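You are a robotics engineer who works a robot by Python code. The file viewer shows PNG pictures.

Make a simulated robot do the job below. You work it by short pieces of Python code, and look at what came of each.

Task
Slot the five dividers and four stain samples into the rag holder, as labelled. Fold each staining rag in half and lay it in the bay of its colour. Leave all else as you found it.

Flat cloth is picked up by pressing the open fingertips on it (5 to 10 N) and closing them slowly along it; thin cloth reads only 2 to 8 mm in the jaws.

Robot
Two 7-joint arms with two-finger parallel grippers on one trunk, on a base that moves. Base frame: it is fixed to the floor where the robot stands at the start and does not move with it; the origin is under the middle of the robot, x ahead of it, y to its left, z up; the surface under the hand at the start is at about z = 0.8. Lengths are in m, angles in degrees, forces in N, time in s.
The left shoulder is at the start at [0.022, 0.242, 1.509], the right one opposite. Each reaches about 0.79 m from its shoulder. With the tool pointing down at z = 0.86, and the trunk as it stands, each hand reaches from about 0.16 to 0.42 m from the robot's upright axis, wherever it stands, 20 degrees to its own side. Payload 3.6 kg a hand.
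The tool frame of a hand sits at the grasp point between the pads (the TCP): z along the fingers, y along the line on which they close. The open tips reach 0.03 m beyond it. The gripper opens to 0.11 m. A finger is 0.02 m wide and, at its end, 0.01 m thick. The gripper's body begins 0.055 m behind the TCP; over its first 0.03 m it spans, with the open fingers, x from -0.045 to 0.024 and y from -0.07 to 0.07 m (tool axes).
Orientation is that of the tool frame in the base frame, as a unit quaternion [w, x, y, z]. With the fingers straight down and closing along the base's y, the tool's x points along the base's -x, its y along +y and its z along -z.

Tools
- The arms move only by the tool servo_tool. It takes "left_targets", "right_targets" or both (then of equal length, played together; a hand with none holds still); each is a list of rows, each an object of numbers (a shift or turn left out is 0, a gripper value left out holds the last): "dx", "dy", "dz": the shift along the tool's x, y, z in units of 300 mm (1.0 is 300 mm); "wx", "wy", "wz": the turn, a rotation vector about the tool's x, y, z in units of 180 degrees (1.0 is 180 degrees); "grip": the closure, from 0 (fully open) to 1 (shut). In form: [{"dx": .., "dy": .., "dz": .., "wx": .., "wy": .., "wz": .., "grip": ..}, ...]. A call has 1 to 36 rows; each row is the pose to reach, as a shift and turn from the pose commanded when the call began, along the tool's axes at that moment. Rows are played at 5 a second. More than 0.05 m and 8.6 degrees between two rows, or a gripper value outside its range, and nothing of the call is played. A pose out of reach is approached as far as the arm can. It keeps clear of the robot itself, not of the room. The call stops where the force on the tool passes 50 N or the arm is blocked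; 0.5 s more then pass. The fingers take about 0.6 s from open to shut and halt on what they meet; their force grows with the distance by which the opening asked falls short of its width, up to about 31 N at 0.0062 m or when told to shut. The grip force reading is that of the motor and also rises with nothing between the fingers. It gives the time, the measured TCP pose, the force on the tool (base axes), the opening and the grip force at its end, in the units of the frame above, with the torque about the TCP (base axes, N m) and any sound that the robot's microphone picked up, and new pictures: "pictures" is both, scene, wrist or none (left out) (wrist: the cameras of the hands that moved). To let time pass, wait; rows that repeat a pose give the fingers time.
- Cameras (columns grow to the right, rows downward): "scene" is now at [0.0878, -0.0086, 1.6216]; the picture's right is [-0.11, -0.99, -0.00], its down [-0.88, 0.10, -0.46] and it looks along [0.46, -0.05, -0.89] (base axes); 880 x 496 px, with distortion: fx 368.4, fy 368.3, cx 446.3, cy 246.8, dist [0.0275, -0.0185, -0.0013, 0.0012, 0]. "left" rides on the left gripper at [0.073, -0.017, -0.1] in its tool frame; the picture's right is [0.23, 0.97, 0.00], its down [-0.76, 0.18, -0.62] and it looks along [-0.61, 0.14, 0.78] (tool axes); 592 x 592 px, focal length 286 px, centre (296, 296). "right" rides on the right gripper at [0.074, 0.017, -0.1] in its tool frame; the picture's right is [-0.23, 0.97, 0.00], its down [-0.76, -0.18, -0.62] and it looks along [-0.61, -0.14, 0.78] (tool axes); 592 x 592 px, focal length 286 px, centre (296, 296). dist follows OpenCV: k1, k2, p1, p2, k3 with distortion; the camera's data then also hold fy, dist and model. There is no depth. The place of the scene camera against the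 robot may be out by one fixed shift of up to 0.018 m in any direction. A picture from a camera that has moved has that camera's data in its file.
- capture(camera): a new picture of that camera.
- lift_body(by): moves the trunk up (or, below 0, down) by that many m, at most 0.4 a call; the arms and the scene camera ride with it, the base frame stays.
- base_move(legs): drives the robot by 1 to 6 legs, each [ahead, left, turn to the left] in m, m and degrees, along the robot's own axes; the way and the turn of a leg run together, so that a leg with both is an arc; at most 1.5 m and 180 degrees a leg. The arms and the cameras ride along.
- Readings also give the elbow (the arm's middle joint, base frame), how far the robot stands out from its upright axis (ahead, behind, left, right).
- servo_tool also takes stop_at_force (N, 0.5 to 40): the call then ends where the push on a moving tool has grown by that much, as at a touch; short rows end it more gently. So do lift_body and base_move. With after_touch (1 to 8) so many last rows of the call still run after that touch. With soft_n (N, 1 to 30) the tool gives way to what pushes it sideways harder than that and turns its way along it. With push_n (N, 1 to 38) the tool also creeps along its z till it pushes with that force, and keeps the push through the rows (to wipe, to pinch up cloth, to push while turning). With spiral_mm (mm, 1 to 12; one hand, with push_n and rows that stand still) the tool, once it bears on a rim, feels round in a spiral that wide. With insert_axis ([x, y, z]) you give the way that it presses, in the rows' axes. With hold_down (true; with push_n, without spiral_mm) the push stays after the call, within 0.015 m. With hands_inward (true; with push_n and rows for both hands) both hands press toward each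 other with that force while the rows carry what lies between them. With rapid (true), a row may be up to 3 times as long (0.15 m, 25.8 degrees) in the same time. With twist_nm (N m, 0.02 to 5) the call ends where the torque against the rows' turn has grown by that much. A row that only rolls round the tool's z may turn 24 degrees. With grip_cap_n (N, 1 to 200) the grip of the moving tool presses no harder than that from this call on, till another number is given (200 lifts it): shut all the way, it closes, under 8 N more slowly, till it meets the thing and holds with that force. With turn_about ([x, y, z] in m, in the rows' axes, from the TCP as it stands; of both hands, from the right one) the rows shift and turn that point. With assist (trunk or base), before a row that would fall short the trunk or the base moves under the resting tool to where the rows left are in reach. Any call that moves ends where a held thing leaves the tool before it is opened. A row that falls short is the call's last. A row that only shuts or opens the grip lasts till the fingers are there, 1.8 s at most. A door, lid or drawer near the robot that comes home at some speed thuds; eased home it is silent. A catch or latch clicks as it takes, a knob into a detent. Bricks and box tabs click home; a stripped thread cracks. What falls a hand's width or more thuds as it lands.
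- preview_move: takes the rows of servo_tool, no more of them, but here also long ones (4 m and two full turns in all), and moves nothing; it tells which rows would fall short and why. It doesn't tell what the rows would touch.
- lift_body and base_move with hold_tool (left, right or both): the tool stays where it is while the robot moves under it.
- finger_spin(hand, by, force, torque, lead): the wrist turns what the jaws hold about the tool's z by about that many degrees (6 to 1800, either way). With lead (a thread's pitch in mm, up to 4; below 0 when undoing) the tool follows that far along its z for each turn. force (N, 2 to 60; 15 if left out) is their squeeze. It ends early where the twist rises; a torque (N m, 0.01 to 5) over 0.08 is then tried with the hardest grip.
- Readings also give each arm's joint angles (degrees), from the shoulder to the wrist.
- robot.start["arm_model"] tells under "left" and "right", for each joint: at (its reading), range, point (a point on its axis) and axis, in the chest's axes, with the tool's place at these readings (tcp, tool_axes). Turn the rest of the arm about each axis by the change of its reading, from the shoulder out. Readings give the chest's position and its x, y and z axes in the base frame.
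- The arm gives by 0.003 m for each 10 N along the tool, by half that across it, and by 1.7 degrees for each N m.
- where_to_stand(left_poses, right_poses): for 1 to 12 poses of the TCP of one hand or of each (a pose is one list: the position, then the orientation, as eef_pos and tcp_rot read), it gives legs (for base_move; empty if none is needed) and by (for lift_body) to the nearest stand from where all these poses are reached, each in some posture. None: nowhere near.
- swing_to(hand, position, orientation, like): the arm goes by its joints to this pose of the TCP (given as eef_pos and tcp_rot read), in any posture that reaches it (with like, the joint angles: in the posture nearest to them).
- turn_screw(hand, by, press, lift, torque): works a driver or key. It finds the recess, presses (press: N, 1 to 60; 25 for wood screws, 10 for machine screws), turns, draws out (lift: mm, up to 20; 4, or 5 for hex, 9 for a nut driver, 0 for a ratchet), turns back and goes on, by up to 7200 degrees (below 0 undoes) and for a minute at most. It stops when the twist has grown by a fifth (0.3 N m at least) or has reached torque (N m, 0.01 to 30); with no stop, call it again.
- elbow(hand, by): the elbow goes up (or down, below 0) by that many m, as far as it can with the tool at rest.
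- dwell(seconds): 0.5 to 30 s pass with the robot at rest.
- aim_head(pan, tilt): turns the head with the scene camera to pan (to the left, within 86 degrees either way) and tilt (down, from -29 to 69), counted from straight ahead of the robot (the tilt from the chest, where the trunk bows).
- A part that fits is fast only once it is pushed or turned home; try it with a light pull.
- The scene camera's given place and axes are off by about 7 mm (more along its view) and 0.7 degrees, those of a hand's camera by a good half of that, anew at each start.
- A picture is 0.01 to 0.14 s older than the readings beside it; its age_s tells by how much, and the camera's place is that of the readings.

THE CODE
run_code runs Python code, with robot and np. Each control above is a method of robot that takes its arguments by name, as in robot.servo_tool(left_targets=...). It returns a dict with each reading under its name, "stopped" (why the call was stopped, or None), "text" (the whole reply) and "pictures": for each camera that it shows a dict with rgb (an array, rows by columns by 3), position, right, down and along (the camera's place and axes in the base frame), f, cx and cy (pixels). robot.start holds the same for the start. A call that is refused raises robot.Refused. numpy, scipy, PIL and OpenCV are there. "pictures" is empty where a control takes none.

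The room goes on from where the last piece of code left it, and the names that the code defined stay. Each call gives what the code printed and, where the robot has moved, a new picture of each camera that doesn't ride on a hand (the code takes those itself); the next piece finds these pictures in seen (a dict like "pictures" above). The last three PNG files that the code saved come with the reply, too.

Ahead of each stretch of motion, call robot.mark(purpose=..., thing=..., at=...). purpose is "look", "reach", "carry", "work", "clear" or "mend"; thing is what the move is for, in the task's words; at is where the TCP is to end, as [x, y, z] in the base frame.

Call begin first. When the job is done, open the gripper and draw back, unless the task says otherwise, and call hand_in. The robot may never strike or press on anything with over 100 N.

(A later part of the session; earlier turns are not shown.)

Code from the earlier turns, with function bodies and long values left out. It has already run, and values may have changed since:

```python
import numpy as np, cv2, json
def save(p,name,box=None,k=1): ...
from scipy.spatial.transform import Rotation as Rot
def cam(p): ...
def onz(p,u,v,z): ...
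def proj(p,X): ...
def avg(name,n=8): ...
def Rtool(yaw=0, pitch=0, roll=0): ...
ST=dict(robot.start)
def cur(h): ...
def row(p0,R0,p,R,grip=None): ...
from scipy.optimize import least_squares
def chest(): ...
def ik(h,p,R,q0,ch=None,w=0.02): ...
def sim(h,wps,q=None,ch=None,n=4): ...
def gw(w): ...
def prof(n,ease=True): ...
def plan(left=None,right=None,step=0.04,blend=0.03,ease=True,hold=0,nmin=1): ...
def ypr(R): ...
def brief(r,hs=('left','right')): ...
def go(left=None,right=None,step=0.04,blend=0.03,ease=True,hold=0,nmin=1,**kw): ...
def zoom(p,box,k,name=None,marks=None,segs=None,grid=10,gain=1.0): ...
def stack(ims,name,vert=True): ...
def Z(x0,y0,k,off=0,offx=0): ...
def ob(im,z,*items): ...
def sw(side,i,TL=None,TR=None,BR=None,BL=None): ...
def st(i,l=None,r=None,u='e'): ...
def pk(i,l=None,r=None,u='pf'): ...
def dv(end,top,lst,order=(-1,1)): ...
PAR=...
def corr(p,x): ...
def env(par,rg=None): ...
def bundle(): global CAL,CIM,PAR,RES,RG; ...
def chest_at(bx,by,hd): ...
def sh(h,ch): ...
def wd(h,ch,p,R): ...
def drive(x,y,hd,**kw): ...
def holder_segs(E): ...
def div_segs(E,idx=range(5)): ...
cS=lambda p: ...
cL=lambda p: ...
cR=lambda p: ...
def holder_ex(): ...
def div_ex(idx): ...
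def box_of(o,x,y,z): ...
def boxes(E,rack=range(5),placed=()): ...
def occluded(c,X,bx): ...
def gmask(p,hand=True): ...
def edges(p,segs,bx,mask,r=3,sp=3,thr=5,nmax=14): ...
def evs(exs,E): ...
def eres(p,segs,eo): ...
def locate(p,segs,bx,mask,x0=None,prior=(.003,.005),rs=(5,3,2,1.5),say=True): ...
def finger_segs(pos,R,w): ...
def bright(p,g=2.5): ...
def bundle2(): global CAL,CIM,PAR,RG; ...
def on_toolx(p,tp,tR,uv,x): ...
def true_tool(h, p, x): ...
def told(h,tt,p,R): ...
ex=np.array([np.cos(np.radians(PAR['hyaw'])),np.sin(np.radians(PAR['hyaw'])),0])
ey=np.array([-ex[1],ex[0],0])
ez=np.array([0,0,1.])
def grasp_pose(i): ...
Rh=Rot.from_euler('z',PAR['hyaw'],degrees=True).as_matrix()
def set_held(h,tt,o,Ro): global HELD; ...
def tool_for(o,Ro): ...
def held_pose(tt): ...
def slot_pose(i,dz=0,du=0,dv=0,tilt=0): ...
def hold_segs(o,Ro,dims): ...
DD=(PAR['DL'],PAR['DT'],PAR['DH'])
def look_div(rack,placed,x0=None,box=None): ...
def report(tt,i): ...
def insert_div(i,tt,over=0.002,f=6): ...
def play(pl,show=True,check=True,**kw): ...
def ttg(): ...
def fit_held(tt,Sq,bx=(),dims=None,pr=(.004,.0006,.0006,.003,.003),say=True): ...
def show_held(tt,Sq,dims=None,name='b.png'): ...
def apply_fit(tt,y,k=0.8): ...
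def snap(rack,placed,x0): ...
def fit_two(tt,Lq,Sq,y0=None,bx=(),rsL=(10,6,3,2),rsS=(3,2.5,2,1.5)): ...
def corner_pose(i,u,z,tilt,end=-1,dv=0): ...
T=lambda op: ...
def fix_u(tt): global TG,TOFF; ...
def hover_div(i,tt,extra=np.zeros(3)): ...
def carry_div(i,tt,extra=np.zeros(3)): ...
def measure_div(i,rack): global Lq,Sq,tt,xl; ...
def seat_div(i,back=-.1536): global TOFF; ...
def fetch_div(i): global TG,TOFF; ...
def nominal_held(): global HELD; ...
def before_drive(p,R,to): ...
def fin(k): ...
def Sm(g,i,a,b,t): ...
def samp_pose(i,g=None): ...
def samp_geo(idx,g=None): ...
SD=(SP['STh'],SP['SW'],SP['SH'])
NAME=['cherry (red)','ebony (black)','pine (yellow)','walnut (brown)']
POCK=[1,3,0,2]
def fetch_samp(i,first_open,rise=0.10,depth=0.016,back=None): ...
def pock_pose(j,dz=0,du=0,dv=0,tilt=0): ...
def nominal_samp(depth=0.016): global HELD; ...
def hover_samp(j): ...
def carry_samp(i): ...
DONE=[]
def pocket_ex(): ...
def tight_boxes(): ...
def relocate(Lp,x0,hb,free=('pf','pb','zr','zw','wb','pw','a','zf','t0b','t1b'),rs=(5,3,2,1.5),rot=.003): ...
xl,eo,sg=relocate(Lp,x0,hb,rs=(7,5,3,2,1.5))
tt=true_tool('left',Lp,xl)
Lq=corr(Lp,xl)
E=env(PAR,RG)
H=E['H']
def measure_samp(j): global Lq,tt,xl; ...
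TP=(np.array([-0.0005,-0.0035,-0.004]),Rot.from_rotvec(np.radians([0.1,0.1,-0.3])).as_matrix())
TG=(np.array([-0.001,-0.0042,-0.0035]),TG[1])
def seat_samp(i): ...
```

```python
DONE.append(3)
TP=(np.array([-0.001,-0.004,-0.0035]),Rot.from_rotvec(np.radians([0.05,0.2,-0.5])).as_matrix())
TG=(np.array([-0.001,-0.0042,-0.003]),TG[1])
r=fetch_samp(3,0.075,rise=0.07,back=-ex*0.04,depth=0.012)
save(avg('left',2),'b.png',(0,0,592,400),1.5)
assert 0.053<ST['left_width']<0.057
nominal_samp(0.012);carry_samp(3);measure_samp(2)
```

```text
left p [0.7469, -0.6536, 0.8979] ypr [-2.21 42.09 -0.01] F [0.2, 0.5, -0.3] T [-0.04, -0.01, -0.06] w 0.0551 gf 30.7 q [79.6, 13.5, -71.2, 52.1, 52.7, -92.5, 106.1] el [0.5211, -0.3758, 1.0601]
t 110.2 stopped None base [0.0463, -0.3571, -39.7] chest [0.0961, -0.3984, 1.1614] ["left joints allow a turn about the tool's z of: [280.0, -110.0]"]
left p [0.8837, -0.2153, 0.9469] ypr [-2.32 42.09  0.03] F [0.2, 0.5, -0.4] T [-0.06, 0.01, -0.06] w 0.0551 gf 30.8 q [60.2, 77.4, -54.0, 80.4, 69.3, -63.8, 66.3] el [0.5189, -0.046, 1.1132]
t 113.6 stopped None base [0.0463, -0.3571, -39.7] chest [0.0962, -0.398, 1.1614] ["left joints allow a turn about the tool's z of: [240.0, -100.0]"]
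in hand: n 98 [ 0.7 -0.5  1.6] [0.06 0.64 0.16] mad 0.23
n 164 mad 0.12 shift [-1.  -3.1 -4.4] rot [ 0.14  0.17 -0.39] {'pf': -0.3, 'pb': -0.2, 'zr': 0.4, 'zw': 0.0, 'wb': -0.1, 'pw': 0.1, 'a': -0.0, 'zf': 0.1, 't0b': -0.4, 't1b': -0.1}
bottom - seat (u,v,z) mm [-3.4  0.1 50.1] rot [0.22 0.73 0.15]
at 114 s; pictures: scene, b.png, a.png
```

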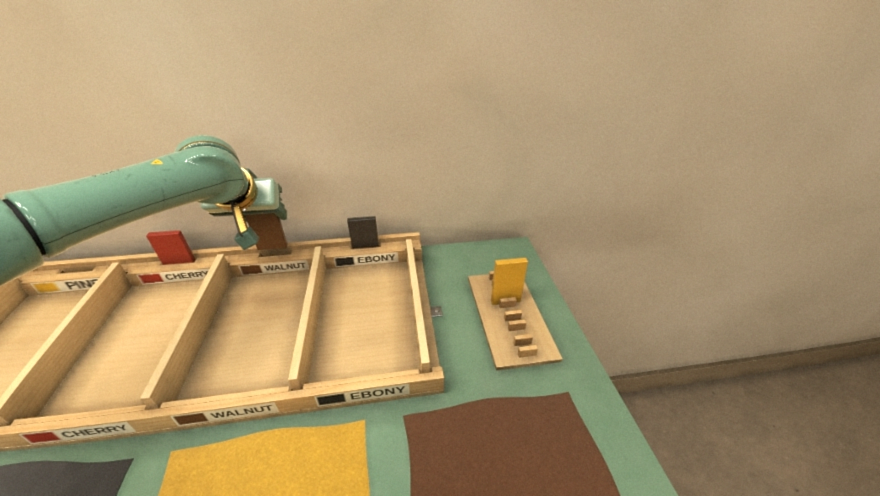

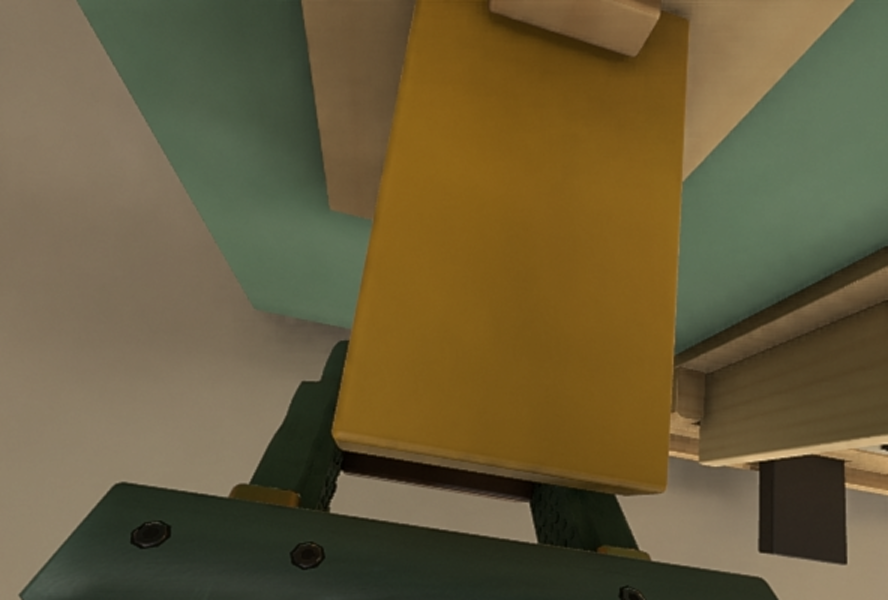

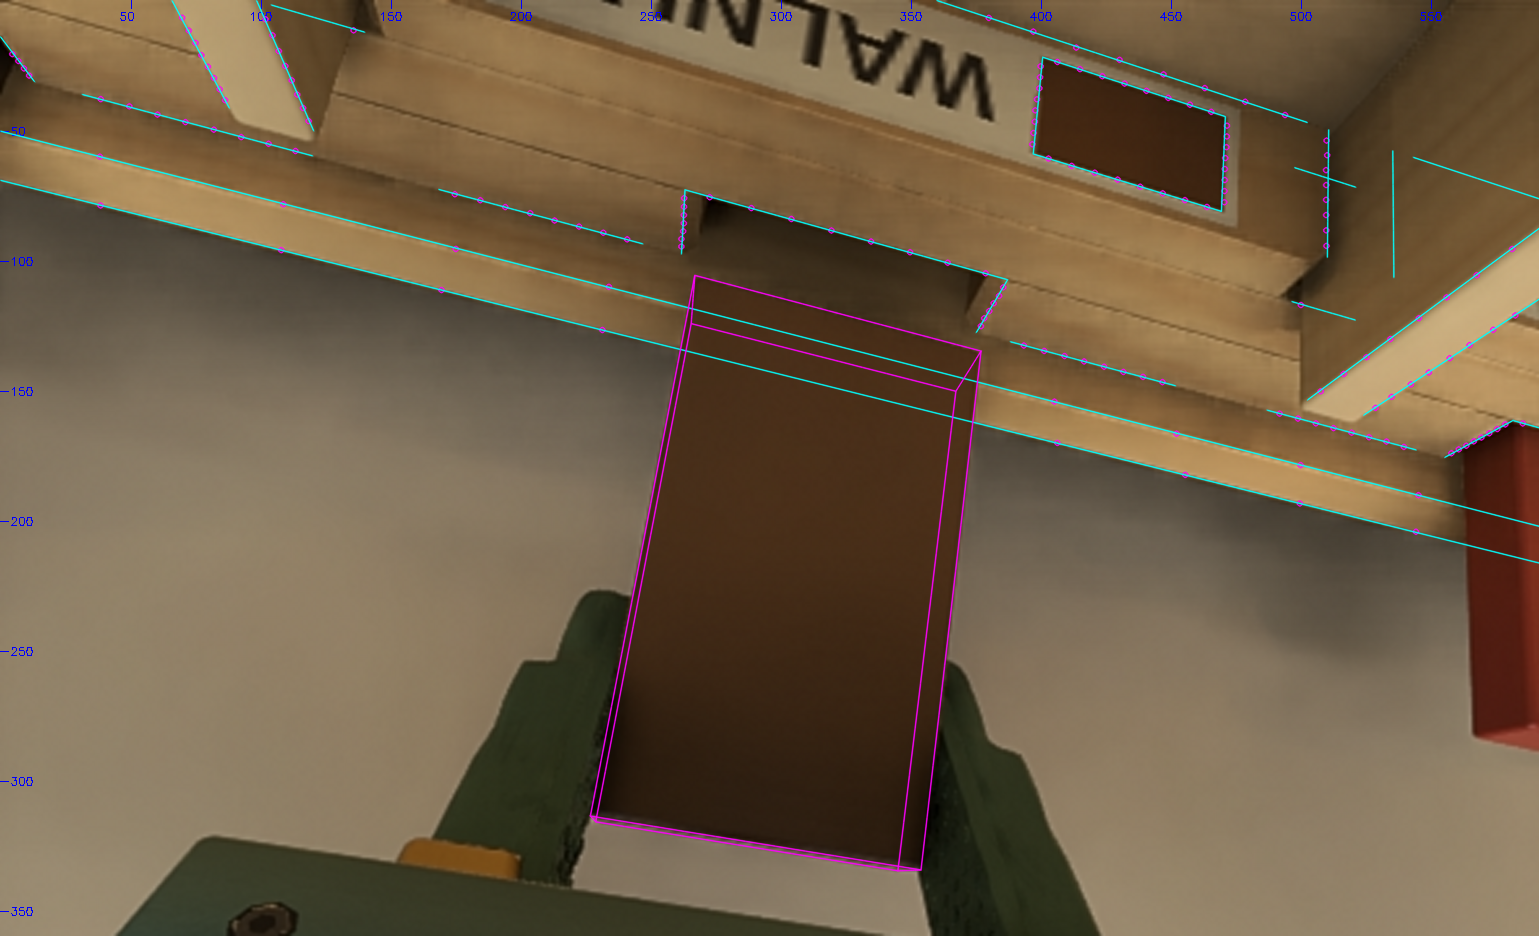

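```python
r=seat_samp(3)
```

```text
left p [0.8861, -0.2154, 0.8989] ypr [-2.45 43.08 -0.27] F [-0.7, 0.3, 6.1] T [-0.09, 0.1, -0.07] w 0.0551 gf 30.7 q [58.0, 75.2, -59.1, 76.8, 62.9, -54.4, 68.1] el [0.5211, -0.0531, 1.1]
t 116.4 stopped None base [0.0463, -0.3571, -39.7] chest [0.095, -0.3983, 1.1614] ["left joints allow a turn about the tool's z of: [240.0, -110.0]"]
bottom - seat [ 0.4 -0.3  2.1]
at 116 s; pictures: scene, a.png
```

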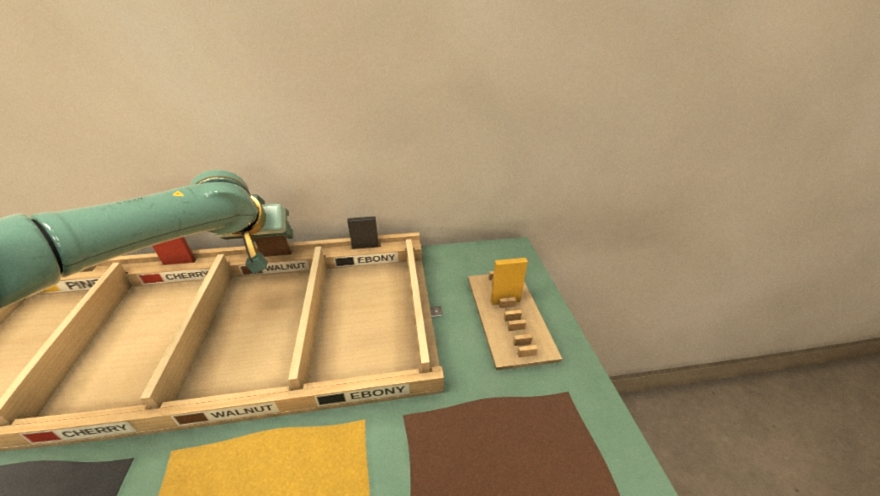

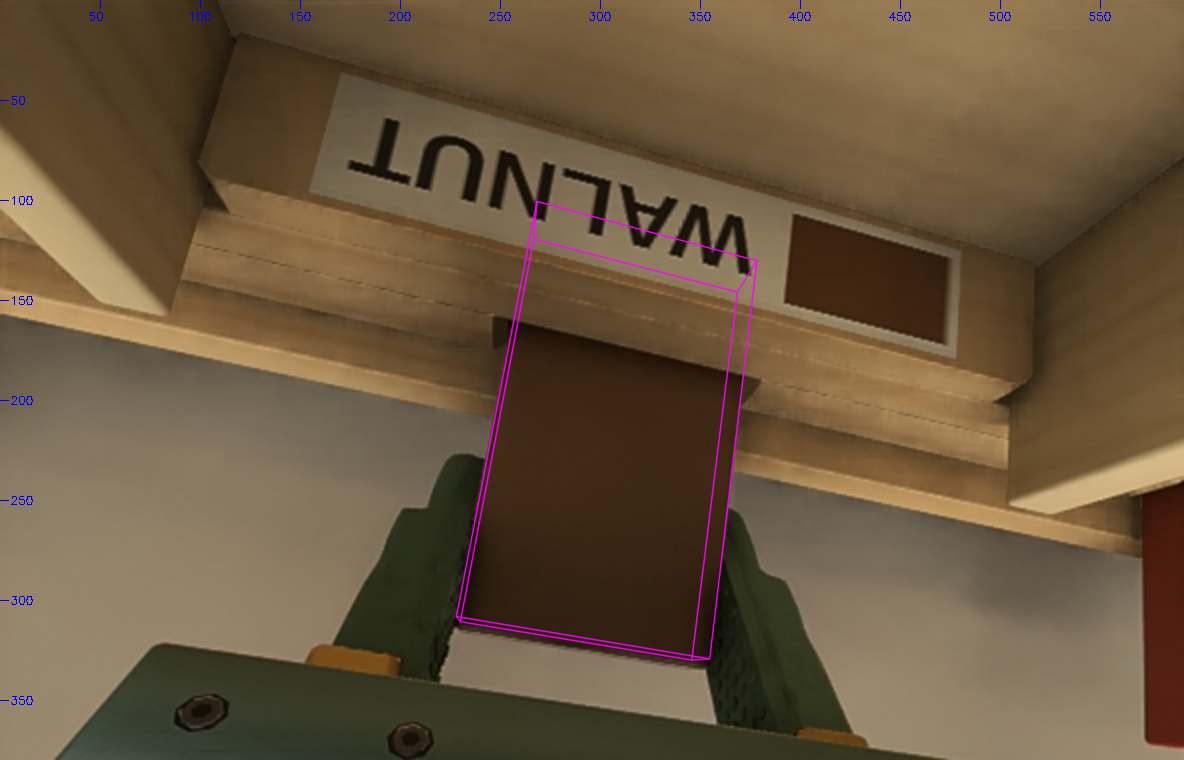

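```python
DONE.append(2)
r=fetch_samp(2,0.075,rise=0.075,back=-ex*0.045)
assert 0.053<ST['left_width']<0.057
nominal_samp()
SC=(0.06,-0.18,-30)
TP=(np.array([0.0,-0.001,-0.004]),Rot.from_rotvec(np.radians([0.1,0.1,-0.3])).as_matrix())
p0,R0_=cur('left');hp,hR=hover_samp(0)
bp,bR=before_drive(hp+ez*0.036-ex*0.06,hR,SC);print(bp,ypr(bR),Rh.T@(bp-H(0,0,0)))
robot.mark(purpose='carry',thing=NAME[2]+' stain sample to its pocket',at=(hp-ez*0.05).tolist())
r=go(left=[(p0+ez*0.085,R0_),(bp,bR)],step=0.045,blend=0.025)
r=drive(*SC)
r=go(left=[(hp+ez*0.03-ex*0.012,hR),(hp,hR)],step=0.03,blend=0.015)
measure_samp(0)
```

```text
left p [0.6919, -0.6511, 0.8963] ypr [-2.4  41.84 -0.19] F [0.3, 0.4, 0.0] T [-0.04, 0.02, -0.03] w 0.0551 gf 30.9 q [76.0, 16.4, -71.3, 68.0, 56.4, -106.0, 118.7] el [0.5239, -0.3581, 1.0432]
t 121.6 stopped None base [0.0463, -0.3571, -39.7] chest [0.0961, -0.3984, 1.1617] ["left joints allow a turn about the tool's z of: [300.0, -110.0]"]
[ 0.8699 -0.1627  0.9797] [-12.1  42.1  -0.1] [ 0.1543 -0.0355  0.18  ]
left p [0.8687, -0.1615, 0.9799] ypr [-11.75  42.46  -0.12] F [0.1, 0.2, -0.7] T [-0.04, -0.03, -0.01] w 0.0551 gf 31.5 q [56.5, 90.0, -53.3, 83.4, 84.2, -52.0, 44.5] el [0.487, -0.003, 1.1539]
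t 125.2 stopped None base [0.0463, -0.3571, -39.7] chest [0.0966, -0.3983, 1.1605] ["left joints allow a turn about the tool's z of: [210.0, -120.0]"]
left p [0.8382, 0.1542, 0.9799] ypr [-2.   42.46 -0.08] F [0.0, 0.2, -0.7] T [-0.04, -0.03, 0.0] w 0.0551 gf 30.5 q [56.5, 89.9, -53.3, 83.4, 84.2, -52.1, 44.6] el [0.435, 0.2459, 1.1539]
right p [0.2063, -0.8364, 1.0587] ypr [-39.89  34.97  -0.19] F [-0.1, -0.8, -0.5] T [0.06, -0.05, 0.04] w 0.11 gf 0.1 q [33.9, 112.1, -27.9, 118.5, 101.4, -56.8, 51.8] el [-0.1489, -0.6752, 1.264]
t 127.0 stopped None base [0.0566, -0.1753, -29.8] chest [0.1179, -0.2111, 1.1604] []
left p [0.8988, 0.1479, 0.9432] ypr [-2.59 42.1  -0.35] F [0.2, 0.1, -0.4] T [-0.02, 0.0, 0.0] w 0.0551 gf 31.7 q [60.9, 73.5, -49.5, 61.0, 83.9, -53.9, 29.9] el [0.4851, 0.1958, 1.103]
t 128.1 stopped None base [0.0566, -0.1756, -29.8] chest [0.118, -0.2101, 1.1604] ["left joints allow a turn about the tool's z of: [200.0, -140.0]"]
in hand: n 104 [ 1.3 -0.2 -1.4] [-0.3   0.61  0.37] mad 0.45
n 149 mad 0.13 shift [ 0.6 -2.4 -4.6] rot [ 0.12  0.23 -0.31] {'pf': 0.0, 'pb': 0.1, 'zr': 0.5, 'zw': 0.3, 'wb': 0.1, 'pw': 0.1, 'a': 0.4, 'zf': -0.2, 't0b': -0.5, 't1b': -0.0}
bottom - seat (u,v,z) mm [-3.4 -2.6 47.1] rot [-0.54  0.75  0.17]
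at 128 s; pictures: scene, a.png
```

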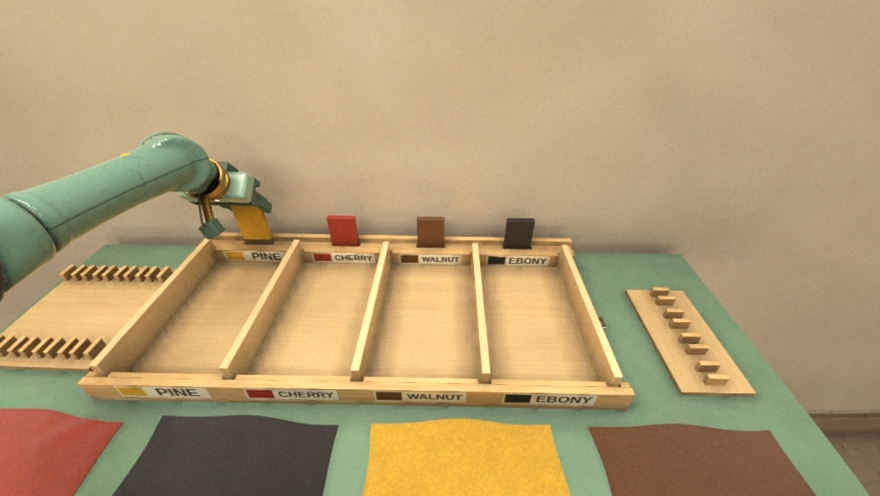

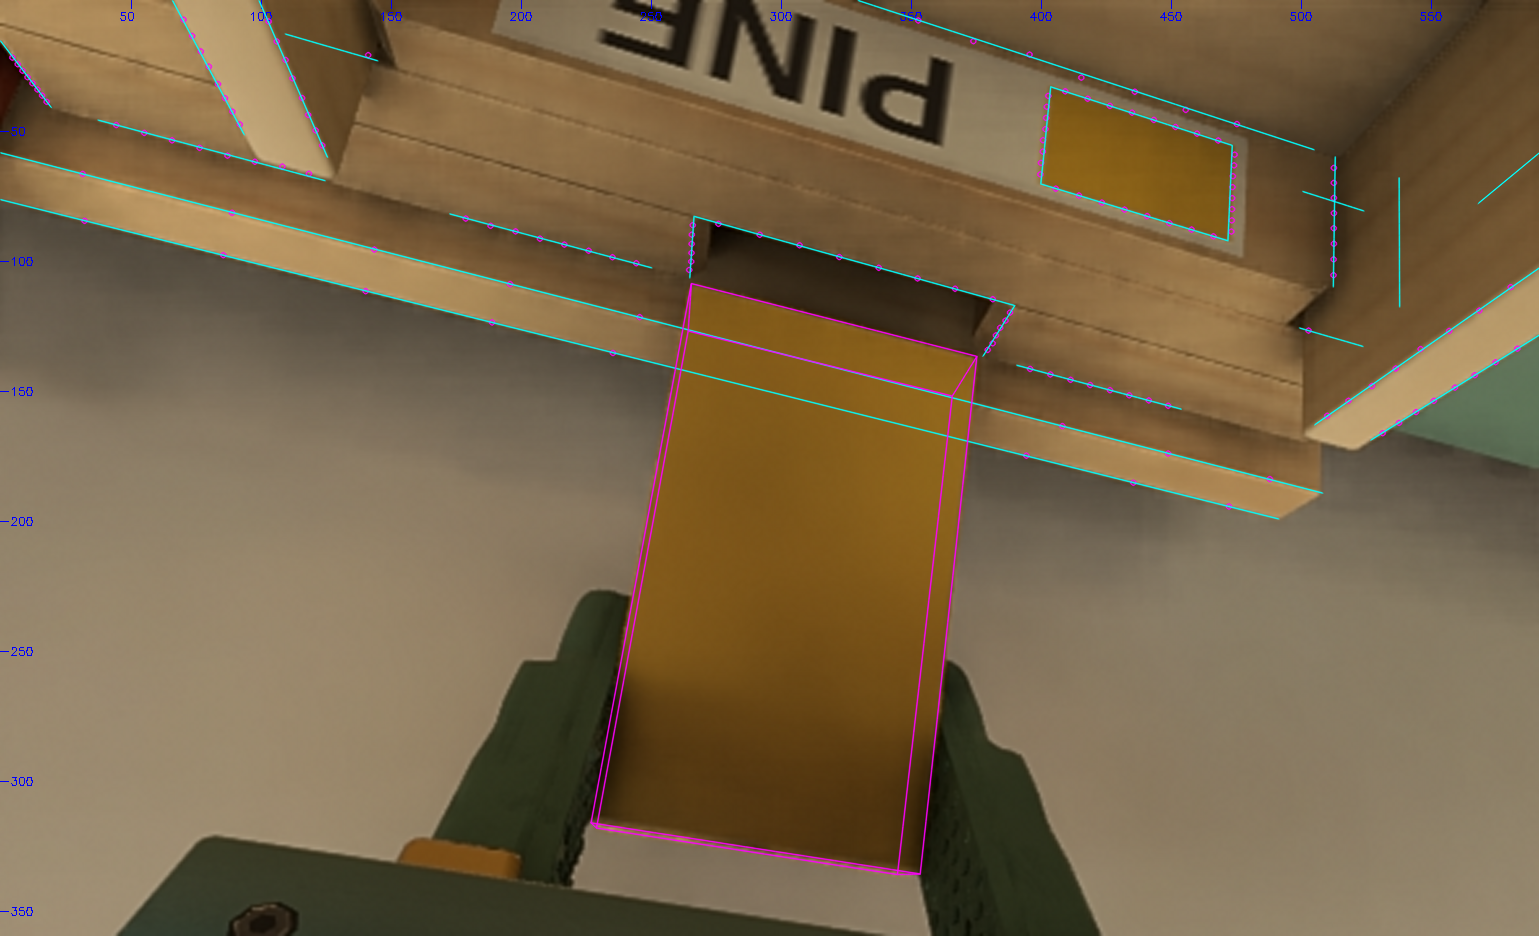

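```python
r=seat_samp(2)
DONE.append(0)
S8=cS(avg('scene',8));xs8,_=locate(S8,evs(holder_ex(),E),boxes(E,[],range(5)),gmask(S8,False),None,prior=(.002,.002),rs=(3,2,1.5));S8q=corr(S8,xs8)
sg=[(a,b,(255,0,255)) for j in range(4) for a,b in hold_segs(*pock_pose(j,0.002),SD)[0] if min(a[2],b[2])>.85]+[(a,b,(0,255,255)) for j in range(5) for a,b in hold_segs(*slot_pose(j),DD)[0] if min(a[2],b[2])>.85]
zoom(S8q,(70,200,650,410),2.8,'b.png',segs=sg,grid=50)
for uv in [(352,455),(528,432),(440,416)]:print(uv,onz(fin('S1'),*uv,.07),onz(fin('S1'),*uv,.25))
print('table edge',onz(fin('S1'),440,356,.8),onz(fin('S1'),10,378,.8),onz(fin('S1'),870,330,.8))
print('legs',onz(fin('S1'),286,400,0),onz(fin('S1'),286,375,0),onz(fin('S1'),645,378,0),onz(fin('S1'),643,360,0))
```

```text
left p [0.9017, 0.1503, 0.8982] ypr [-2.49 42.96  0.24] F [-0.6, 0.6, 3.4] T [-0.07, 0.07, -0.02] w 0.0551 gf 30.9 q [56.8, 70.2, -50.0, 56.3, 81.3, -45.8, 26.4] el [0.4881, 0.186, 1.0849]
t 130.8 stopped None base [0.0566, -0.1756, -29.8] chest [0.1173, -0.2102, 1.1607] ["left joints allow a turn about the tool's z of: [200.0, -140.0]"]
bottom - seat [0.6 0.8 2.1]
n 200 mad 0.16 shift(base) [ 1.6 -1.6 -0.5] rot(base) [0.04 0.09 0.01]
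(352, 455) [0.1311 0.2528 0.07  ] [0.1365 0.214  0.25  ]
(528, 432) [ 0.1366 -0.2537  0.07  ] [ 0.1412 -0.2165  0.25  ]
(440, 416) [ 0.2043 -0.0037  0.07  ] [ 0.1987 -0.0041  0.25  ]
table edge [ 0.2487 -0.0116  0.8   ] [0.2741 0.5055 0.8   ] [ 0.2245 -0.5655  0.8   ]
legs [0.3033 0.4763 0.    ] [0.3796 0.4831 0.    ] [ 0.2517 -0.6799  0.    ] [ 0.3075 -0.6929 -0.    ]
at 131 s; pictures: scene, a.png, b.png
```

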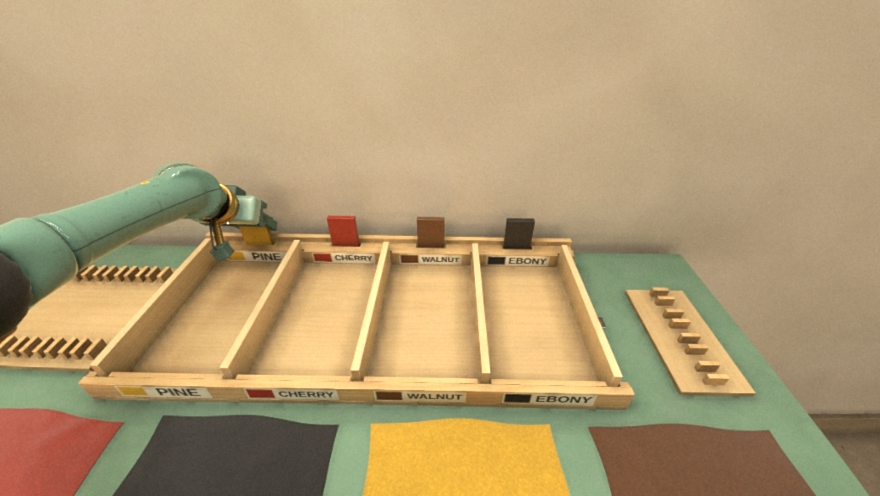

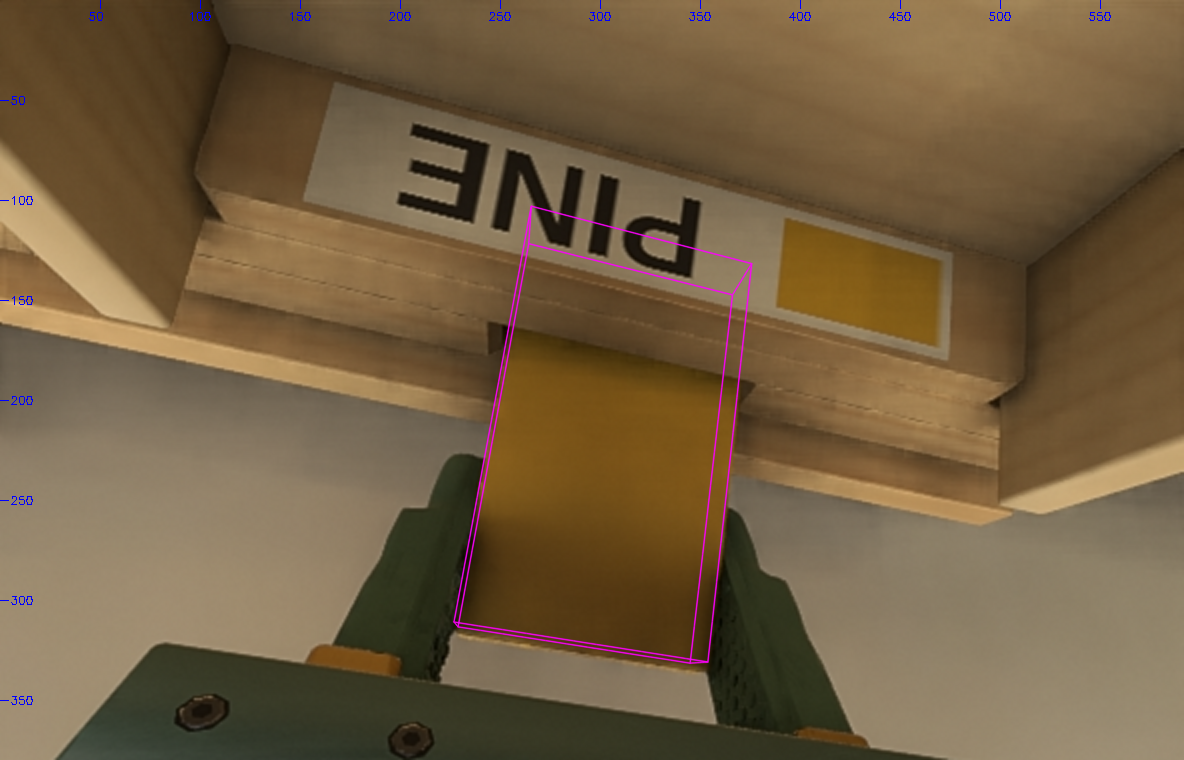

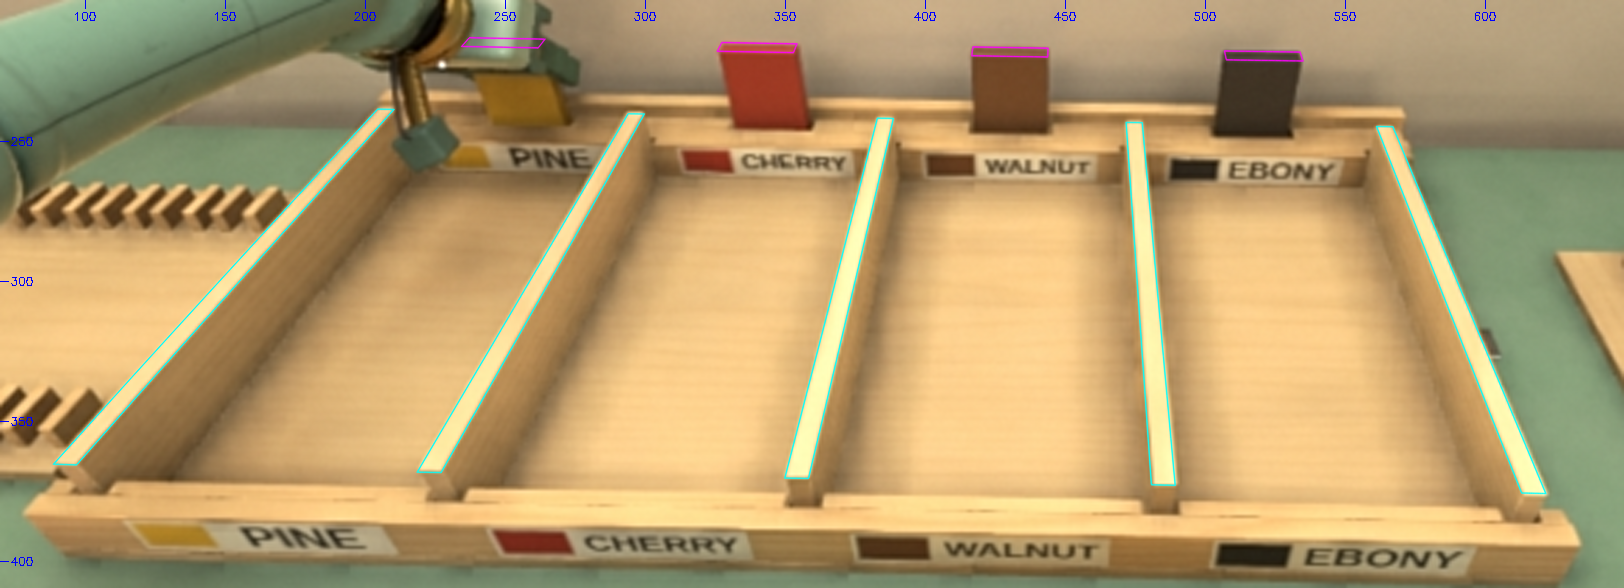

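```python
def top(p,z,u0,u1,v0,v1,res=.001):
    us=np.arange(u1,u0,-res);vs=np.arange(v1,v0,-res);U,V=np.meshgrid(us,vs,indexing='ij')
    X=H(0,0,0)+U[...,None]*ex+V[...,None]*ey;X[...,2]=z
    c,M=cam(p);ok=((X-c)@M[2])>0.02
    uv=proj(p,X.reshape(-1,3)).reshape(*U.shape,2).astype(np.float32)
    im=cv2.remap(p['rgb'],uv[...,0],uv[...,1],cv2.INTER_CUBIC);im[~ok]=0;return im,us,vs
def cmask(im,col):
    f=im.astype(float)+1;r,g,b=f[...,0],f[...,1],f[...,2]
    if col=='yellow':return (b<.42*r)&(g>.6*r)&(r>90)
    if col=='red':return (g<.48*r)&(r>60)
    if col=='brown':return (g>.48*r)&(g<.76*r)&(r<165)&(b>.35*r)&(b<.7*r)
    if col=='black':return (f.max(-1)<100)&(g<1.08*r)&(g>.8*r)
def blob(m,seed=None):
    m=cv2.morphologyEx(m.astype(np.uint8),cv2.MORPH_OPEN,np.ones((5,5),np.uint8));n,l,st_,ce=cv2.connectedComponentsWithStats(m)
    k=1+np.argmax(st_[1:,4]) if seed is None or l[seed]==0 else l[seed];return l==k
RAG={}
im1,us,vs=top(fin('S1'),.802,-.5,-.15,-.62,.65);im0,_,_=top(fin('S0'),.802,-.5,-.15,-.62,.65)
for n,col in enumerate(['red','black','yellow','brown']):
    im=im0 if col=='brown' else im1;m=blob(cmask(im,col));ii,jj=np.nonzero(m);U,V=us[ii],vs[jj]
    cs=np.array([Rh.T@(np.r_[RG[4*n+k],0]-H(0,0,0)) for k in range(4)])[:,:2]
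    rows=[(u,V[abs(U-u)<.0006].max(),V[abs(U-u)<.0006].min()) for u in np.linspace(U.min()+.022,U.max()-.022,9)];rows=np.array(rows)
    mid=(rows[:,1]+rows[:,2])/2;k=np.polyfit(rows[:,0]-U.mean(),mid,1)
    near,far=(cs[0]+cs[1])/2,(cs[2]+cs[3])/2;yaw=np.degrees(np.arctan2(*(far-near)[::-1]))
    print(col,'centroid',U.mean().round(4),V.mean().round(4),'area',len(U)*1e-6,'corner mid',cs.mean(0),'yaw corners',yaw.round(1),'yaw rows',np.degrees(k[0]).round(1),'widths',(rows[:,1]-rows[:,2]).round(3),'mid',(mid-V.mean()).round(4))
    RAG[col]=dict(c=(np.array([U.mean(),V.mean()])+cs.mean(0))/2,yaw=yaw)
stack([im1,im0],'a.png')
def lay_check(base,bay,pitch,half=0.095,vL=0.0,z=0.845,roll=0):
    ch=chest_at(*base);c=H(0,(1.5-bay)*PAR['P']+vL,0);c[2]=z
    return round(wd('left',ch,c+ex*half,Rtool(-2.7,pitch,-roll)),3),round(wd('right',ch,c-ex*half,Rtool(-2.7,pitch,roll)),3)
for hd in(-10,-15,-20):
  for dy in(-0.03,0,0.03):
    b=H(-0.63,dy,0);print(hd,dy,b[:2].round(3),[[lay_check((b[0],b[1],hd),1.5,pt,vL=v) for v in(-.06,.06)] for pt in(15,25,35)])
```

```text
red centroid -0.3376 0.403 area 0.033803 corner mid [-0.3203  0.4529] yaw corners -3.5 yaw rows -17.2 widths [0.171 0.168 0.173 0.177 0.162 0.137 0.136 0.101 0.075] mid [ 0.0205  0.017   0.0155  0.0135  0.002  -0.0115 -0.012  -0.0285 -0.0415]
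black centroid -0.3162 0.1489 area 0.061897 corner mid [-0.3202  0.1514] yaw corners -2.5 yaw rows -3.2 widths [0.247 0.245 0.248 0.251 0.252 0.251 0.247 0.244 0.245] mid [ 0.0076  0.0056  0.0031  0.0006 -0.0019 -0.0034 -0.0044 -0.0039 -0.0034]
yellow centroid -0.3166 -0.1521 area 0.061417 corner mid [-0.3202 -0.1503] yaw corners 0.5 yaw rows -0.1 widths [0.246 0.244 0.247 0.25  0.252 0.249 0.246 0.244 0.245] mid [ 0.0011  0.0011  0.0006 -0.0009 -0.0019 -0.0024 -0.0019  0.0001  0.0026]
brown centroid -0.3168 -0.4534 area 0.059015 corner mid [-0.3195 -0.4521] yaw corners -0.6 yaw rows -1.1 widths [0.24  0.24  0.242 0.247 0.246 0.244 0.242 0.238 0.24 ] mid [ 0.0024  0.0024  0.0014 -0.0001 -0.0016 -0.0026 -0.0026 -0.0016  0.0004]
-10 -0.03 [ 0.087 -0.12 ] [[(0.627, 0.499), (0.588, 0.562)], [(0.602, 0.475), (0.561, 0.542)], [(0.582, 0.457), (0.539, 0.526)]]
-10 0 [ 0.088 -0.09 ] [[(0.64, 0.486), (0.596, 0.544)], [(0.616, 0.462), (0.569, 0.523)], [(0.596, 0.443), (0.548, 0.507)]]
-10 0.03 [ 0.09 -0.06] [[(0.654, 0.475), (0.605, 0.528)], [(0.63, 0.451), (0.579, 0.506)], [(0.611, 0.431), (0.558, 0.489)]]
-15 -0.03 [ 0.087 -0.12 ] [[(0.605, 0.519), (0.567, 0.581)], [(0.58, 0.496), (0.54, 0.56)], [(0.56, 0.477), (0.518, 0.544)]]
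-15 0 [ 0.088 -0.09 ] [[(0.618, 0.507), (0.574, 0.564)], [(0.594, 0.483), (0.548, 0.543)], [(0.574, 0.464), (0.526, 0.525)]]
-15 0.03 [ 0.09 -0.06] [[(0.632, 0.496), (0.583, 0.548)], [(0.608, 0.472), (0.557, 0.526)], [(0.589, 0.452), (0.536, 0.508)]]
-20 -0.03 [ 0.087 -0.12 ] [[(0.584, 0.54), (0.546, 0.6)], [(0.559, 0.516), (0.52, 0.579)], [(0.539, 0.496), (0.498, 0.561)]]
-20 0 [ 0.088 -0.09 ] [[(0.596, 0.528), (0.554, 0.583)], [(0.572, 0.503), (0.527, 0.561)], [(0.552, 0.483), (0.506, 0.543)]]
-20 0.03 [ 0.09 -0.06] [[(0.61, 0.517), (0.562, 0.568)], [(0.587, 0.492), (0.536, 0.545)], [(0.567, 0.472), (0.515, 0.527)]]
at 131 s; pictures: a.png
```

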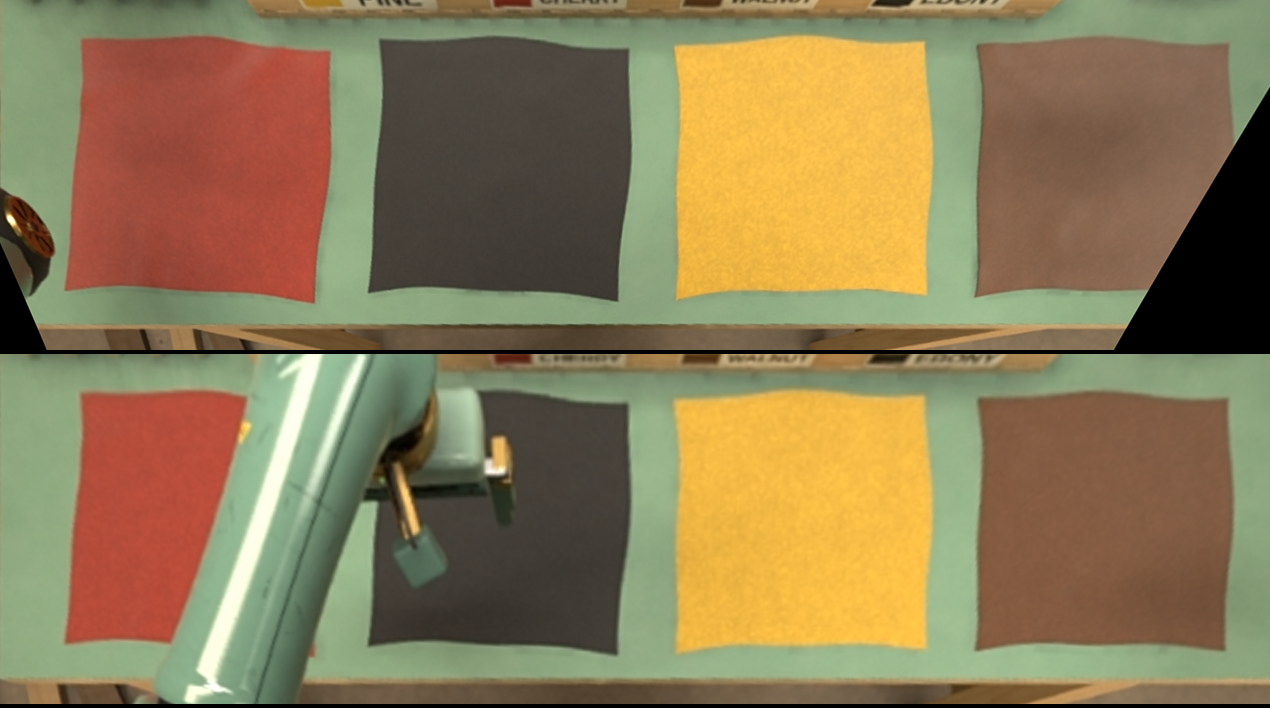

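```python
RAG={}
for n,col in enumerate(['red','black','yellow','brown']):
    cs=np.array(RG[4*n:4*n+4]);d=(cs[2]+cs[3]-cs[0]-cs[1])/2;e2=(cs[0]+cs[3]-cs[1]-cs[2])/2
    yaw=(np.degrees(np.arctan2(d[1],d[0]))+np.degrees(np.arctan2(e2[1],e2[0]))-90)/2
    RAG[col]=dict(c=cs.mean(0),yaw=yaw);print(col,RAG[col])
BAY=dict(yellow=0,red=1,brown=2,black=3);HALF=0.095;HD=-21
def stand(u,v): p=H(u,v,0);return (float(p[0]),float(p[1]),HD)
def rag_v(col): return float(ey[:2]@(RAG[col]['c']-H(0,0,0)[:2]))
def pair(c,yaw,pitch=0,roll=0,half=None,tip=0.03):
    # c: point midway between the two fingertip pairs
    half=HALF if half is None else half;R=Rtool(yaw,pitch,roll);d=np.array([np.cos(np.radians(yaw)),np.sin(np.radians(yaw)),0])
    return {h:(np.array(c)+s*half*d-tip*R[:,2],R) for h,s in(('left',1),('right',-1))}
def prev2(seq):
    args={h+'_targets':[row(*cur(h),*s[h][:2]) for s in seq] for h in('left','right')}
    return robot.preview_move(**args)['text']
def as_if(ps,st_): return {h:before_drive(*ps[h],st_) for h in ps}
col='yellow';g=RAG[col]
for u0 in(-.76,-.80,-.84):
    s1=stand(u0,rag_v(col)-.01);s2=stand(-.64,1.5*PAR['P']-.01)
    seq=[as_if(pair([*g['c'],z],g['yaw']),s1) for z in(.92,.8,1.0)]
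    seq+=[as_if(pair(H(0,1.5*PAR['P']+dv,z),PAR['hyaw'],25,rl),s2) for dv,z,rl in((.06,.2,0),(.06,.14,0),(0,.07,0),(-.04,.015,0))]
    print(u0,prev2(seq))
    for h in('left','right'):
        print(h);sim(h,[s[h] for s in seq])
```

```text
red {'c': array([0.4188, 0.3475]), 'yaw': -5.876285786363255}
black {'c': array([0.4047, 0.0462]), 'yaw': -4.923662873280321}
yellow {'c': array([ 0.3905, -0.2551]), 'yaw': -2.012324860729464}
brown {'c': array([ 0.377 , -0.5565]), 'yaw': -2.9302579842200203}
-0.76 right hand would fall short: row 4, 5 (row 4: joint 2 at its end (1 is at the shoulder); short by 0.025 m and 3.0 degrees; another posture of the arm reaches the last pose; with assist the robot looks for a place from which the rows are in reach)
left
[ 0.5829 -0.2713  0.95  ] [  88.   39.  -77.  103.  123. -120.  122.] 0.0 0.0 [0.563  0.0158 1.1088]
[ 0.5829 -0.2713  0.83  ] [  72.   37.  -76.   97.  102. -108.  111.] 0.0 0.0 [0.543  0.0148 1.0377]
[ 0.5829 -0.2713  1.03  ] [ 101.   39.  -80.  102.  137. -125.  126.] 0.0 0.0 [0.5669 0.0127 1.1664]
[ 0.7784 -0.251   1.0269] [  92.   39.  -69.   79.   95. -109.   89.] 0.0 0.0 [0.566  0.0128 1.1318]
[ 0.7784 -0.251   0.9669] [  85.   39.  -70.   79.   88. -101.   86.] 0.0 0.0 [0.5619 0.017  1.103 ]
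[ 0.7664 -0.3098  0.8969] [ 81.  29. -73.  70.  78. -93.  86.] 0.0 0.0 [ 0.5548 -0.0367  1.072 ]
[ 0.7584 -0.349   0.8419] [ 78.  20. -75.  58.  72. -84.  84.] 0.0 0.0 [ 0.54   -0.0821  1.0505]
right
[ 0.3962 -0.2356  0.95  ] [-63. 144.  75. 137. 113. -69.  99.] 179.6 18.6 [ 0.159  -0.6975  1.2296]
[ 0.3962 -0.2356  0.83  ] [-63. 144.  59. 138.  96. -55.  96.] 217.0 19.0 [ 0.158  -0.7     1.2216]
[ 0.3962 -0.2356  1.03  ] [-63. 144.  87. 135. 125. -79. 102.] 168.2 18.9 [ 0.1583 -0.6962  1.2353]
[ 0.5922 -0.2131  1.0269] [-63. 144.  81. 127.  91. -60.  93.] 254.3 23.6 [ 0.1588 -0.6968  1.2322]
[ 0.5922 -0.2131  0.9669] [-63. 144.  74. 128.  84. -55.  94.] 265.3 23.0 [ 0.159  -0.6976  1.229 ]
[ 0.5802 -0.2719  0.8969] [-63. 144.  65. 126.  78. -51.  94.] 240.6 19.4 [ 0.1587 -0.6989  1.2247]
[ 0.5723 -0.3111  0.8419] [-63. 144.  58. 124.  72. -47.  94.] 233.4 17.2 [ 0.158  -0.7001  1.2214]
-0.8 right hand would fall short: row 4, 5 (row 4: joint 2 at its end (1 is at the shoulder); short by 0.024 m and 4.0 degrees; another posture of the arm reaches the last pose; with assist the robot looks for a place from which the rows are in reach)
left
[ 0.6221 -0.2793  0.95  ] [  88.   37.  -76.   93.  122. -120.  114.] 0.0 0.0 [0.5637 0.0024 1.1082]
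[ 0.6221 -0.2793  0.83  ] [  73.   34.  -75.   87.  102. -107.  103.] 0.0 0.0 [ 0.5449 -0.001   1.0402]
[ 0.6221 -0.2793  1.03  ] [ 100.   37.  -79.   92.  135. -126.  119.] 0.0 0.0 [ 0.5677 -0.0005  1.1641]
[ 0.7784 -0.251   1.0269] [  92.   39.  -69.   79.   95. -109.   89.] 0.0 0.0 [0.5661 0.0131 1.1328]
[ 0.7784 -0.251   0.9669] [  86.   39.  -70.   79.   88. -101.   86.] 0.0 0.0 [0.5621 0.0172 1.104 ]
[ 0.7664 -0.3098  0.8969] [ 81.  29. -73.  70.  78. -93.  87.] 0.0 0.0 [ 0.555  -0.0366  1.0729]
[ 0.7584 -0.349   0.8419] [ 78.  20. -75.  58.  72. -84.  84.] 0.0 0.0 [ 0.5403 -0.0821  1.0512]
right
[ 0.4354 -0.2436  0.95  ] [-63. 144.  75. 133. 113. -68.  95.] 189.2 19.5 [ 0.159  -0.6975  1.2293]
[ 0.4354 -0.2436  0.83  ] [-63. 144.  59. 134.  97. -54.  92.] 226.4 19.7 [ 0.1581 -0.6999  1.2219]
[ 0.4354 -0.2436  1.03  ] [-63. 144.  86. 131. 124. -78.  97.] 177.6 19.8 [ 0.1584 -0.6963  1.2347]
[ 0.5922 -0.2131  1.0269] [-63. 144.  81. 127.  91. -60.  93.] 254.3 23.6 [ 0.1588 -0.6968  1.2322]
[ 0.5922 -0.2131  0.9669] [-63. 144.  74. 128.  84. -55.  94.] 265.3 23.0 [ 0.159  -0.6976  1.229 ]
[ 0.5802 -0.2719  0.8969] [-63. 144.  65. 126.  78. -51.  94.] 240.6 19.4 [ 0.1587 -0.6989  1.2247]
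[ 0.5723 -0.3111  0.8419] [-63. 144.  58. 124.  72. -47.  94.] 233.4 17.2 [ 0.158  -0.7001  1.2214]
-0.84 right hand would fall short: row 4, 5 (row 4: joint 2 at its end (1 is at the shoulder); short by 0.023 m and 5.0 degrees; another posture of the arm reaches the last pose; with assist the robot looks for a place from which the rows are in reach)
left
[ 0.6613 -0.2872  0.95  ] [  88.   33.  -74.   82.  120. -121.  106.] 0.0 0.0 [ 0.5638 -0.0167  1.1074]
[ 0.6613 -0.2872  0.83  ] [  74.   30.  -73.   75.  102. -106.   95.] 0.0 0.0 [ 0.5459 -0.0228  1.0431]
[ 0.6613 -0.2872  1.03  ] [  99.   33.  -77.   80.  133. -128.  111.] 0.0 0.0 [ 0.5677 -0.0197  1.1614]
[ 0.7784 -0.251   1.0269] [  92.   39.  -69.   79.   95. -109.   89.] 0.0 0.0 [0.5661 0.0131 1.1327]
[ 0.7784 -0.251   0.9669] [  86.   39.  -70.   79.   88. -101.   86.] 0.0 0.0 [0.5621 0.0172 1.1039]
[ 0.7664 -0.3098  0.8969] [ 81.  29. -73.  70.  78. -93.  86.] 0.0 0.0 [ 0.555  -0.0366  1.0728]
[ 0.7584 -0.349   0.8419] [ 78.  20. -75.  58.  72. -84.  84.] 0.0 0.0 [ 0.5403 -0.0821  1.0512]
right
[ 0.4746 -0.2516  0.95  ] [-63. 144.  74. 129. 113. -67.  91.] 200.8 20.5 [ 0.159  -0.6976  1.2291]
[ 0.4746 -0.2516  0.83  ] [-63. 144.  60. 130.  99. -53.  88.] 237.9 20.5 [ 0.1582 -0.6998  1.2221]
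[ 0.4746 -0.2516  1.03  ] [-63. 144.  84. 127. 123. -76.  93.] 189.2 20.9 [ 0.1586 -0.6965  1.2341]
[ 0.5922 -0.2131  1.0269] [-63. 144.  81. 127.  91. -60.  93.] 254.3 23.6 [ 0.1588 -0.6968  1.2322]
[ 0.5922 -0.2131  0.9669] [-63. 144.  74. 128.  84. -55.  94.] 265.3 23.0 [ 0.159  -0.6976  1.229 ]
[ 0.5802 -0.2719  0.8969] [-63. 144.  65. 126.  78. -51.  94.] 240.6 19.4 [ 0.1587 -0.6989  1.2247]
[ 0.5723 -0.3111  0.8419] [-63. 144.  58. 124.  72. -47.  94.] 233.4 17.2 [ 0.158  -0.7001  1.2214]
at 131 s; pictures: scene
```

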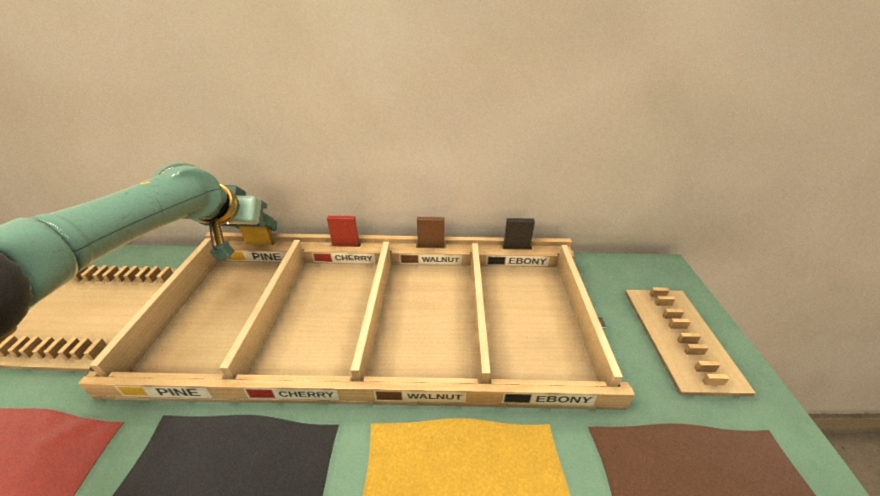

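```python
s1=stand(-.79,rag_v(col)-.01);s2=stand(-.64,1.5*PAR['P']-.01);print(s1,s2)
seq=[as_if(pair([*g['c'],z],g['yaw']),s1) for z in(.95,.8,1.0)]
seq+=[as_if(pair(H(0,1.5*PAR['P']+dv,z),PAR['hyaw'],25,rl),s2) for dv,z,rl in((.06,.2,0),(.06,.14,0),(0,.07,0),(-.04,.015,0),(-.04,.03,-25))]
for seed in([88,25,-76,95,115,-115,130],[80,35,-65,95,115,-115,100],[100,20,-85,90,120,-110,110]):
    q=seed
    for s in seq:
        q,e,a,el=ik('right',*s['right'],q);print(q.round(0),round(e,1),round(a,1),el)
    print()
Q_R=ik('right',*seq[0]['right'],[88,25,-76,95,115,-115,130])[0];print(seq[0])
```

```text
(-0.07923605171104663, -0.2429432684498717, -21) (0.09060111900372875, 0.17462666633602875, -21)
[  94.  -10.  -83.   94.  127. -122.  126.] 0.0 0.0 [ 0.3164 -0.507   1.1313]
[  75.   -9.  -93.   88.  101. -110.  114.] 0.0 0.0 [ 0.2915 -0.4981  1.0294]
[ 105.  -10.  -83.   93.  135. -118.  124.] 0.0 0.0 [ 0.3159 -0.5076  1.1873]
[107. -20. -90.  69. 102. -95. 101.] 20.5 2.4 [ 0.3244 -0.4527  1.1929]
[ 96. -20. -90.  69.  91. -95. 101.] 20.4 2.4 [ 0.3259 -0.4535  1.1398]
[ 90. -15. -95.  70.  84. -90.  99.] 0.0 0.0 [ 0.3187 -0.4778  1.1029]
[ 85.  -9. -99.  73.  77. -83.  96.] 0.0 0.0 [ 0.3056 -0.5072  1.0735]
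[  75.  -20.  -90.   62.   72. -117.   97.] 14.0 1.7 [ 0.3043 -0.4411  1.0402]

[  96.  -10.  -84.   94.  127. -119.  125.] 0.0 0.0 [ 0.3167 -0.5081  1.1387]
[  77.   -9.  -94.   88.  102. -108.  114.] 0.0 0.0 [ 0.2945 -0.4992  1.0368]
[ 106.  -10.  -84.   93.  135. -117.  123.] 0.0 0.0 [ 0.3153 -0.5079  1.1925]
[107. -20. -90.  69. 102. -95. 101.] 20.5 2.4 [ 0.3244 -0.4527  1.1929]
[ 96. -20. -90.  69.  91. -95. 101.] 20.4 2.4 [ 0.3259 -0.4535  1.1398]
[ 90. -15. -95.  70.  84. -90.  99.] 0.0 0.0 [ 0.3187 -0.4778  1.1029]
[ 85.  -9. -99.  73.  77. -83.  96.] 0.0 0.0 [ 0.3056 -0.5072  1.0735]
[  75.  -20.  -90.   62.   72. -117.   97.] 14.0 1.7 [ 0.3043 -0.4411  1.0402]

[ 102.  -10.  -90.   94.  127. -109.  120.] 0.0 0.0 [ 0.3165 -0.5099  1.1691]
[  83.  -10. -100.   88.  104.  -99.  112.] 0.0 0.0 [ 0.3054 -0.5008  1.0672]
[ 110.   -9.  -88.   93.  136. -110.  119.] 0.0 0.0 [ 0.3119 -0.5079  1.2144]
[107. -20. -90.  69. 102. -95. 101.] 20.5 2.4 [ 0.3244 -0.4527  1.1929]
[ 96. -20. -90.  69.  91. -95. 101.] 20.4 2.4 [ 0.3259 -0.4535  1.1398]
[ 90. -15. -95.  70.  84. -90.  99.] 0.0 0.0 [ 0.3187 -0.4778  1.1029]
[ 85.  -9. -99.  73.  77. -83.  96.] 0.0 0.0 [ 0.3056 -0.5072  1.0735]
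[  75.  -20.  -90.   62.   72. -117.   97.] 14.0 1.7 [ 0.3043 -0.4411  1.0402]

{'left': (array([ 0.6123, -0.2773,  0.98  ]), array([[-0.9822,  0.1876,  0.    ],
       [ 0.1876,  0.9822,  0.    ],
       [ 0.    ,  0.    , -1.    ]])), 'right': (array([ 0.4256, -0.2416,  0.98  ]), array([[-0.9822,  0.1876,  0.    ],
       [ 0.1876,  0.9822,  0.    ],
       [ 0.    ,  0.    , -1.    ]]))}
at 131 s; pictures: none, as the robot has not moved
```

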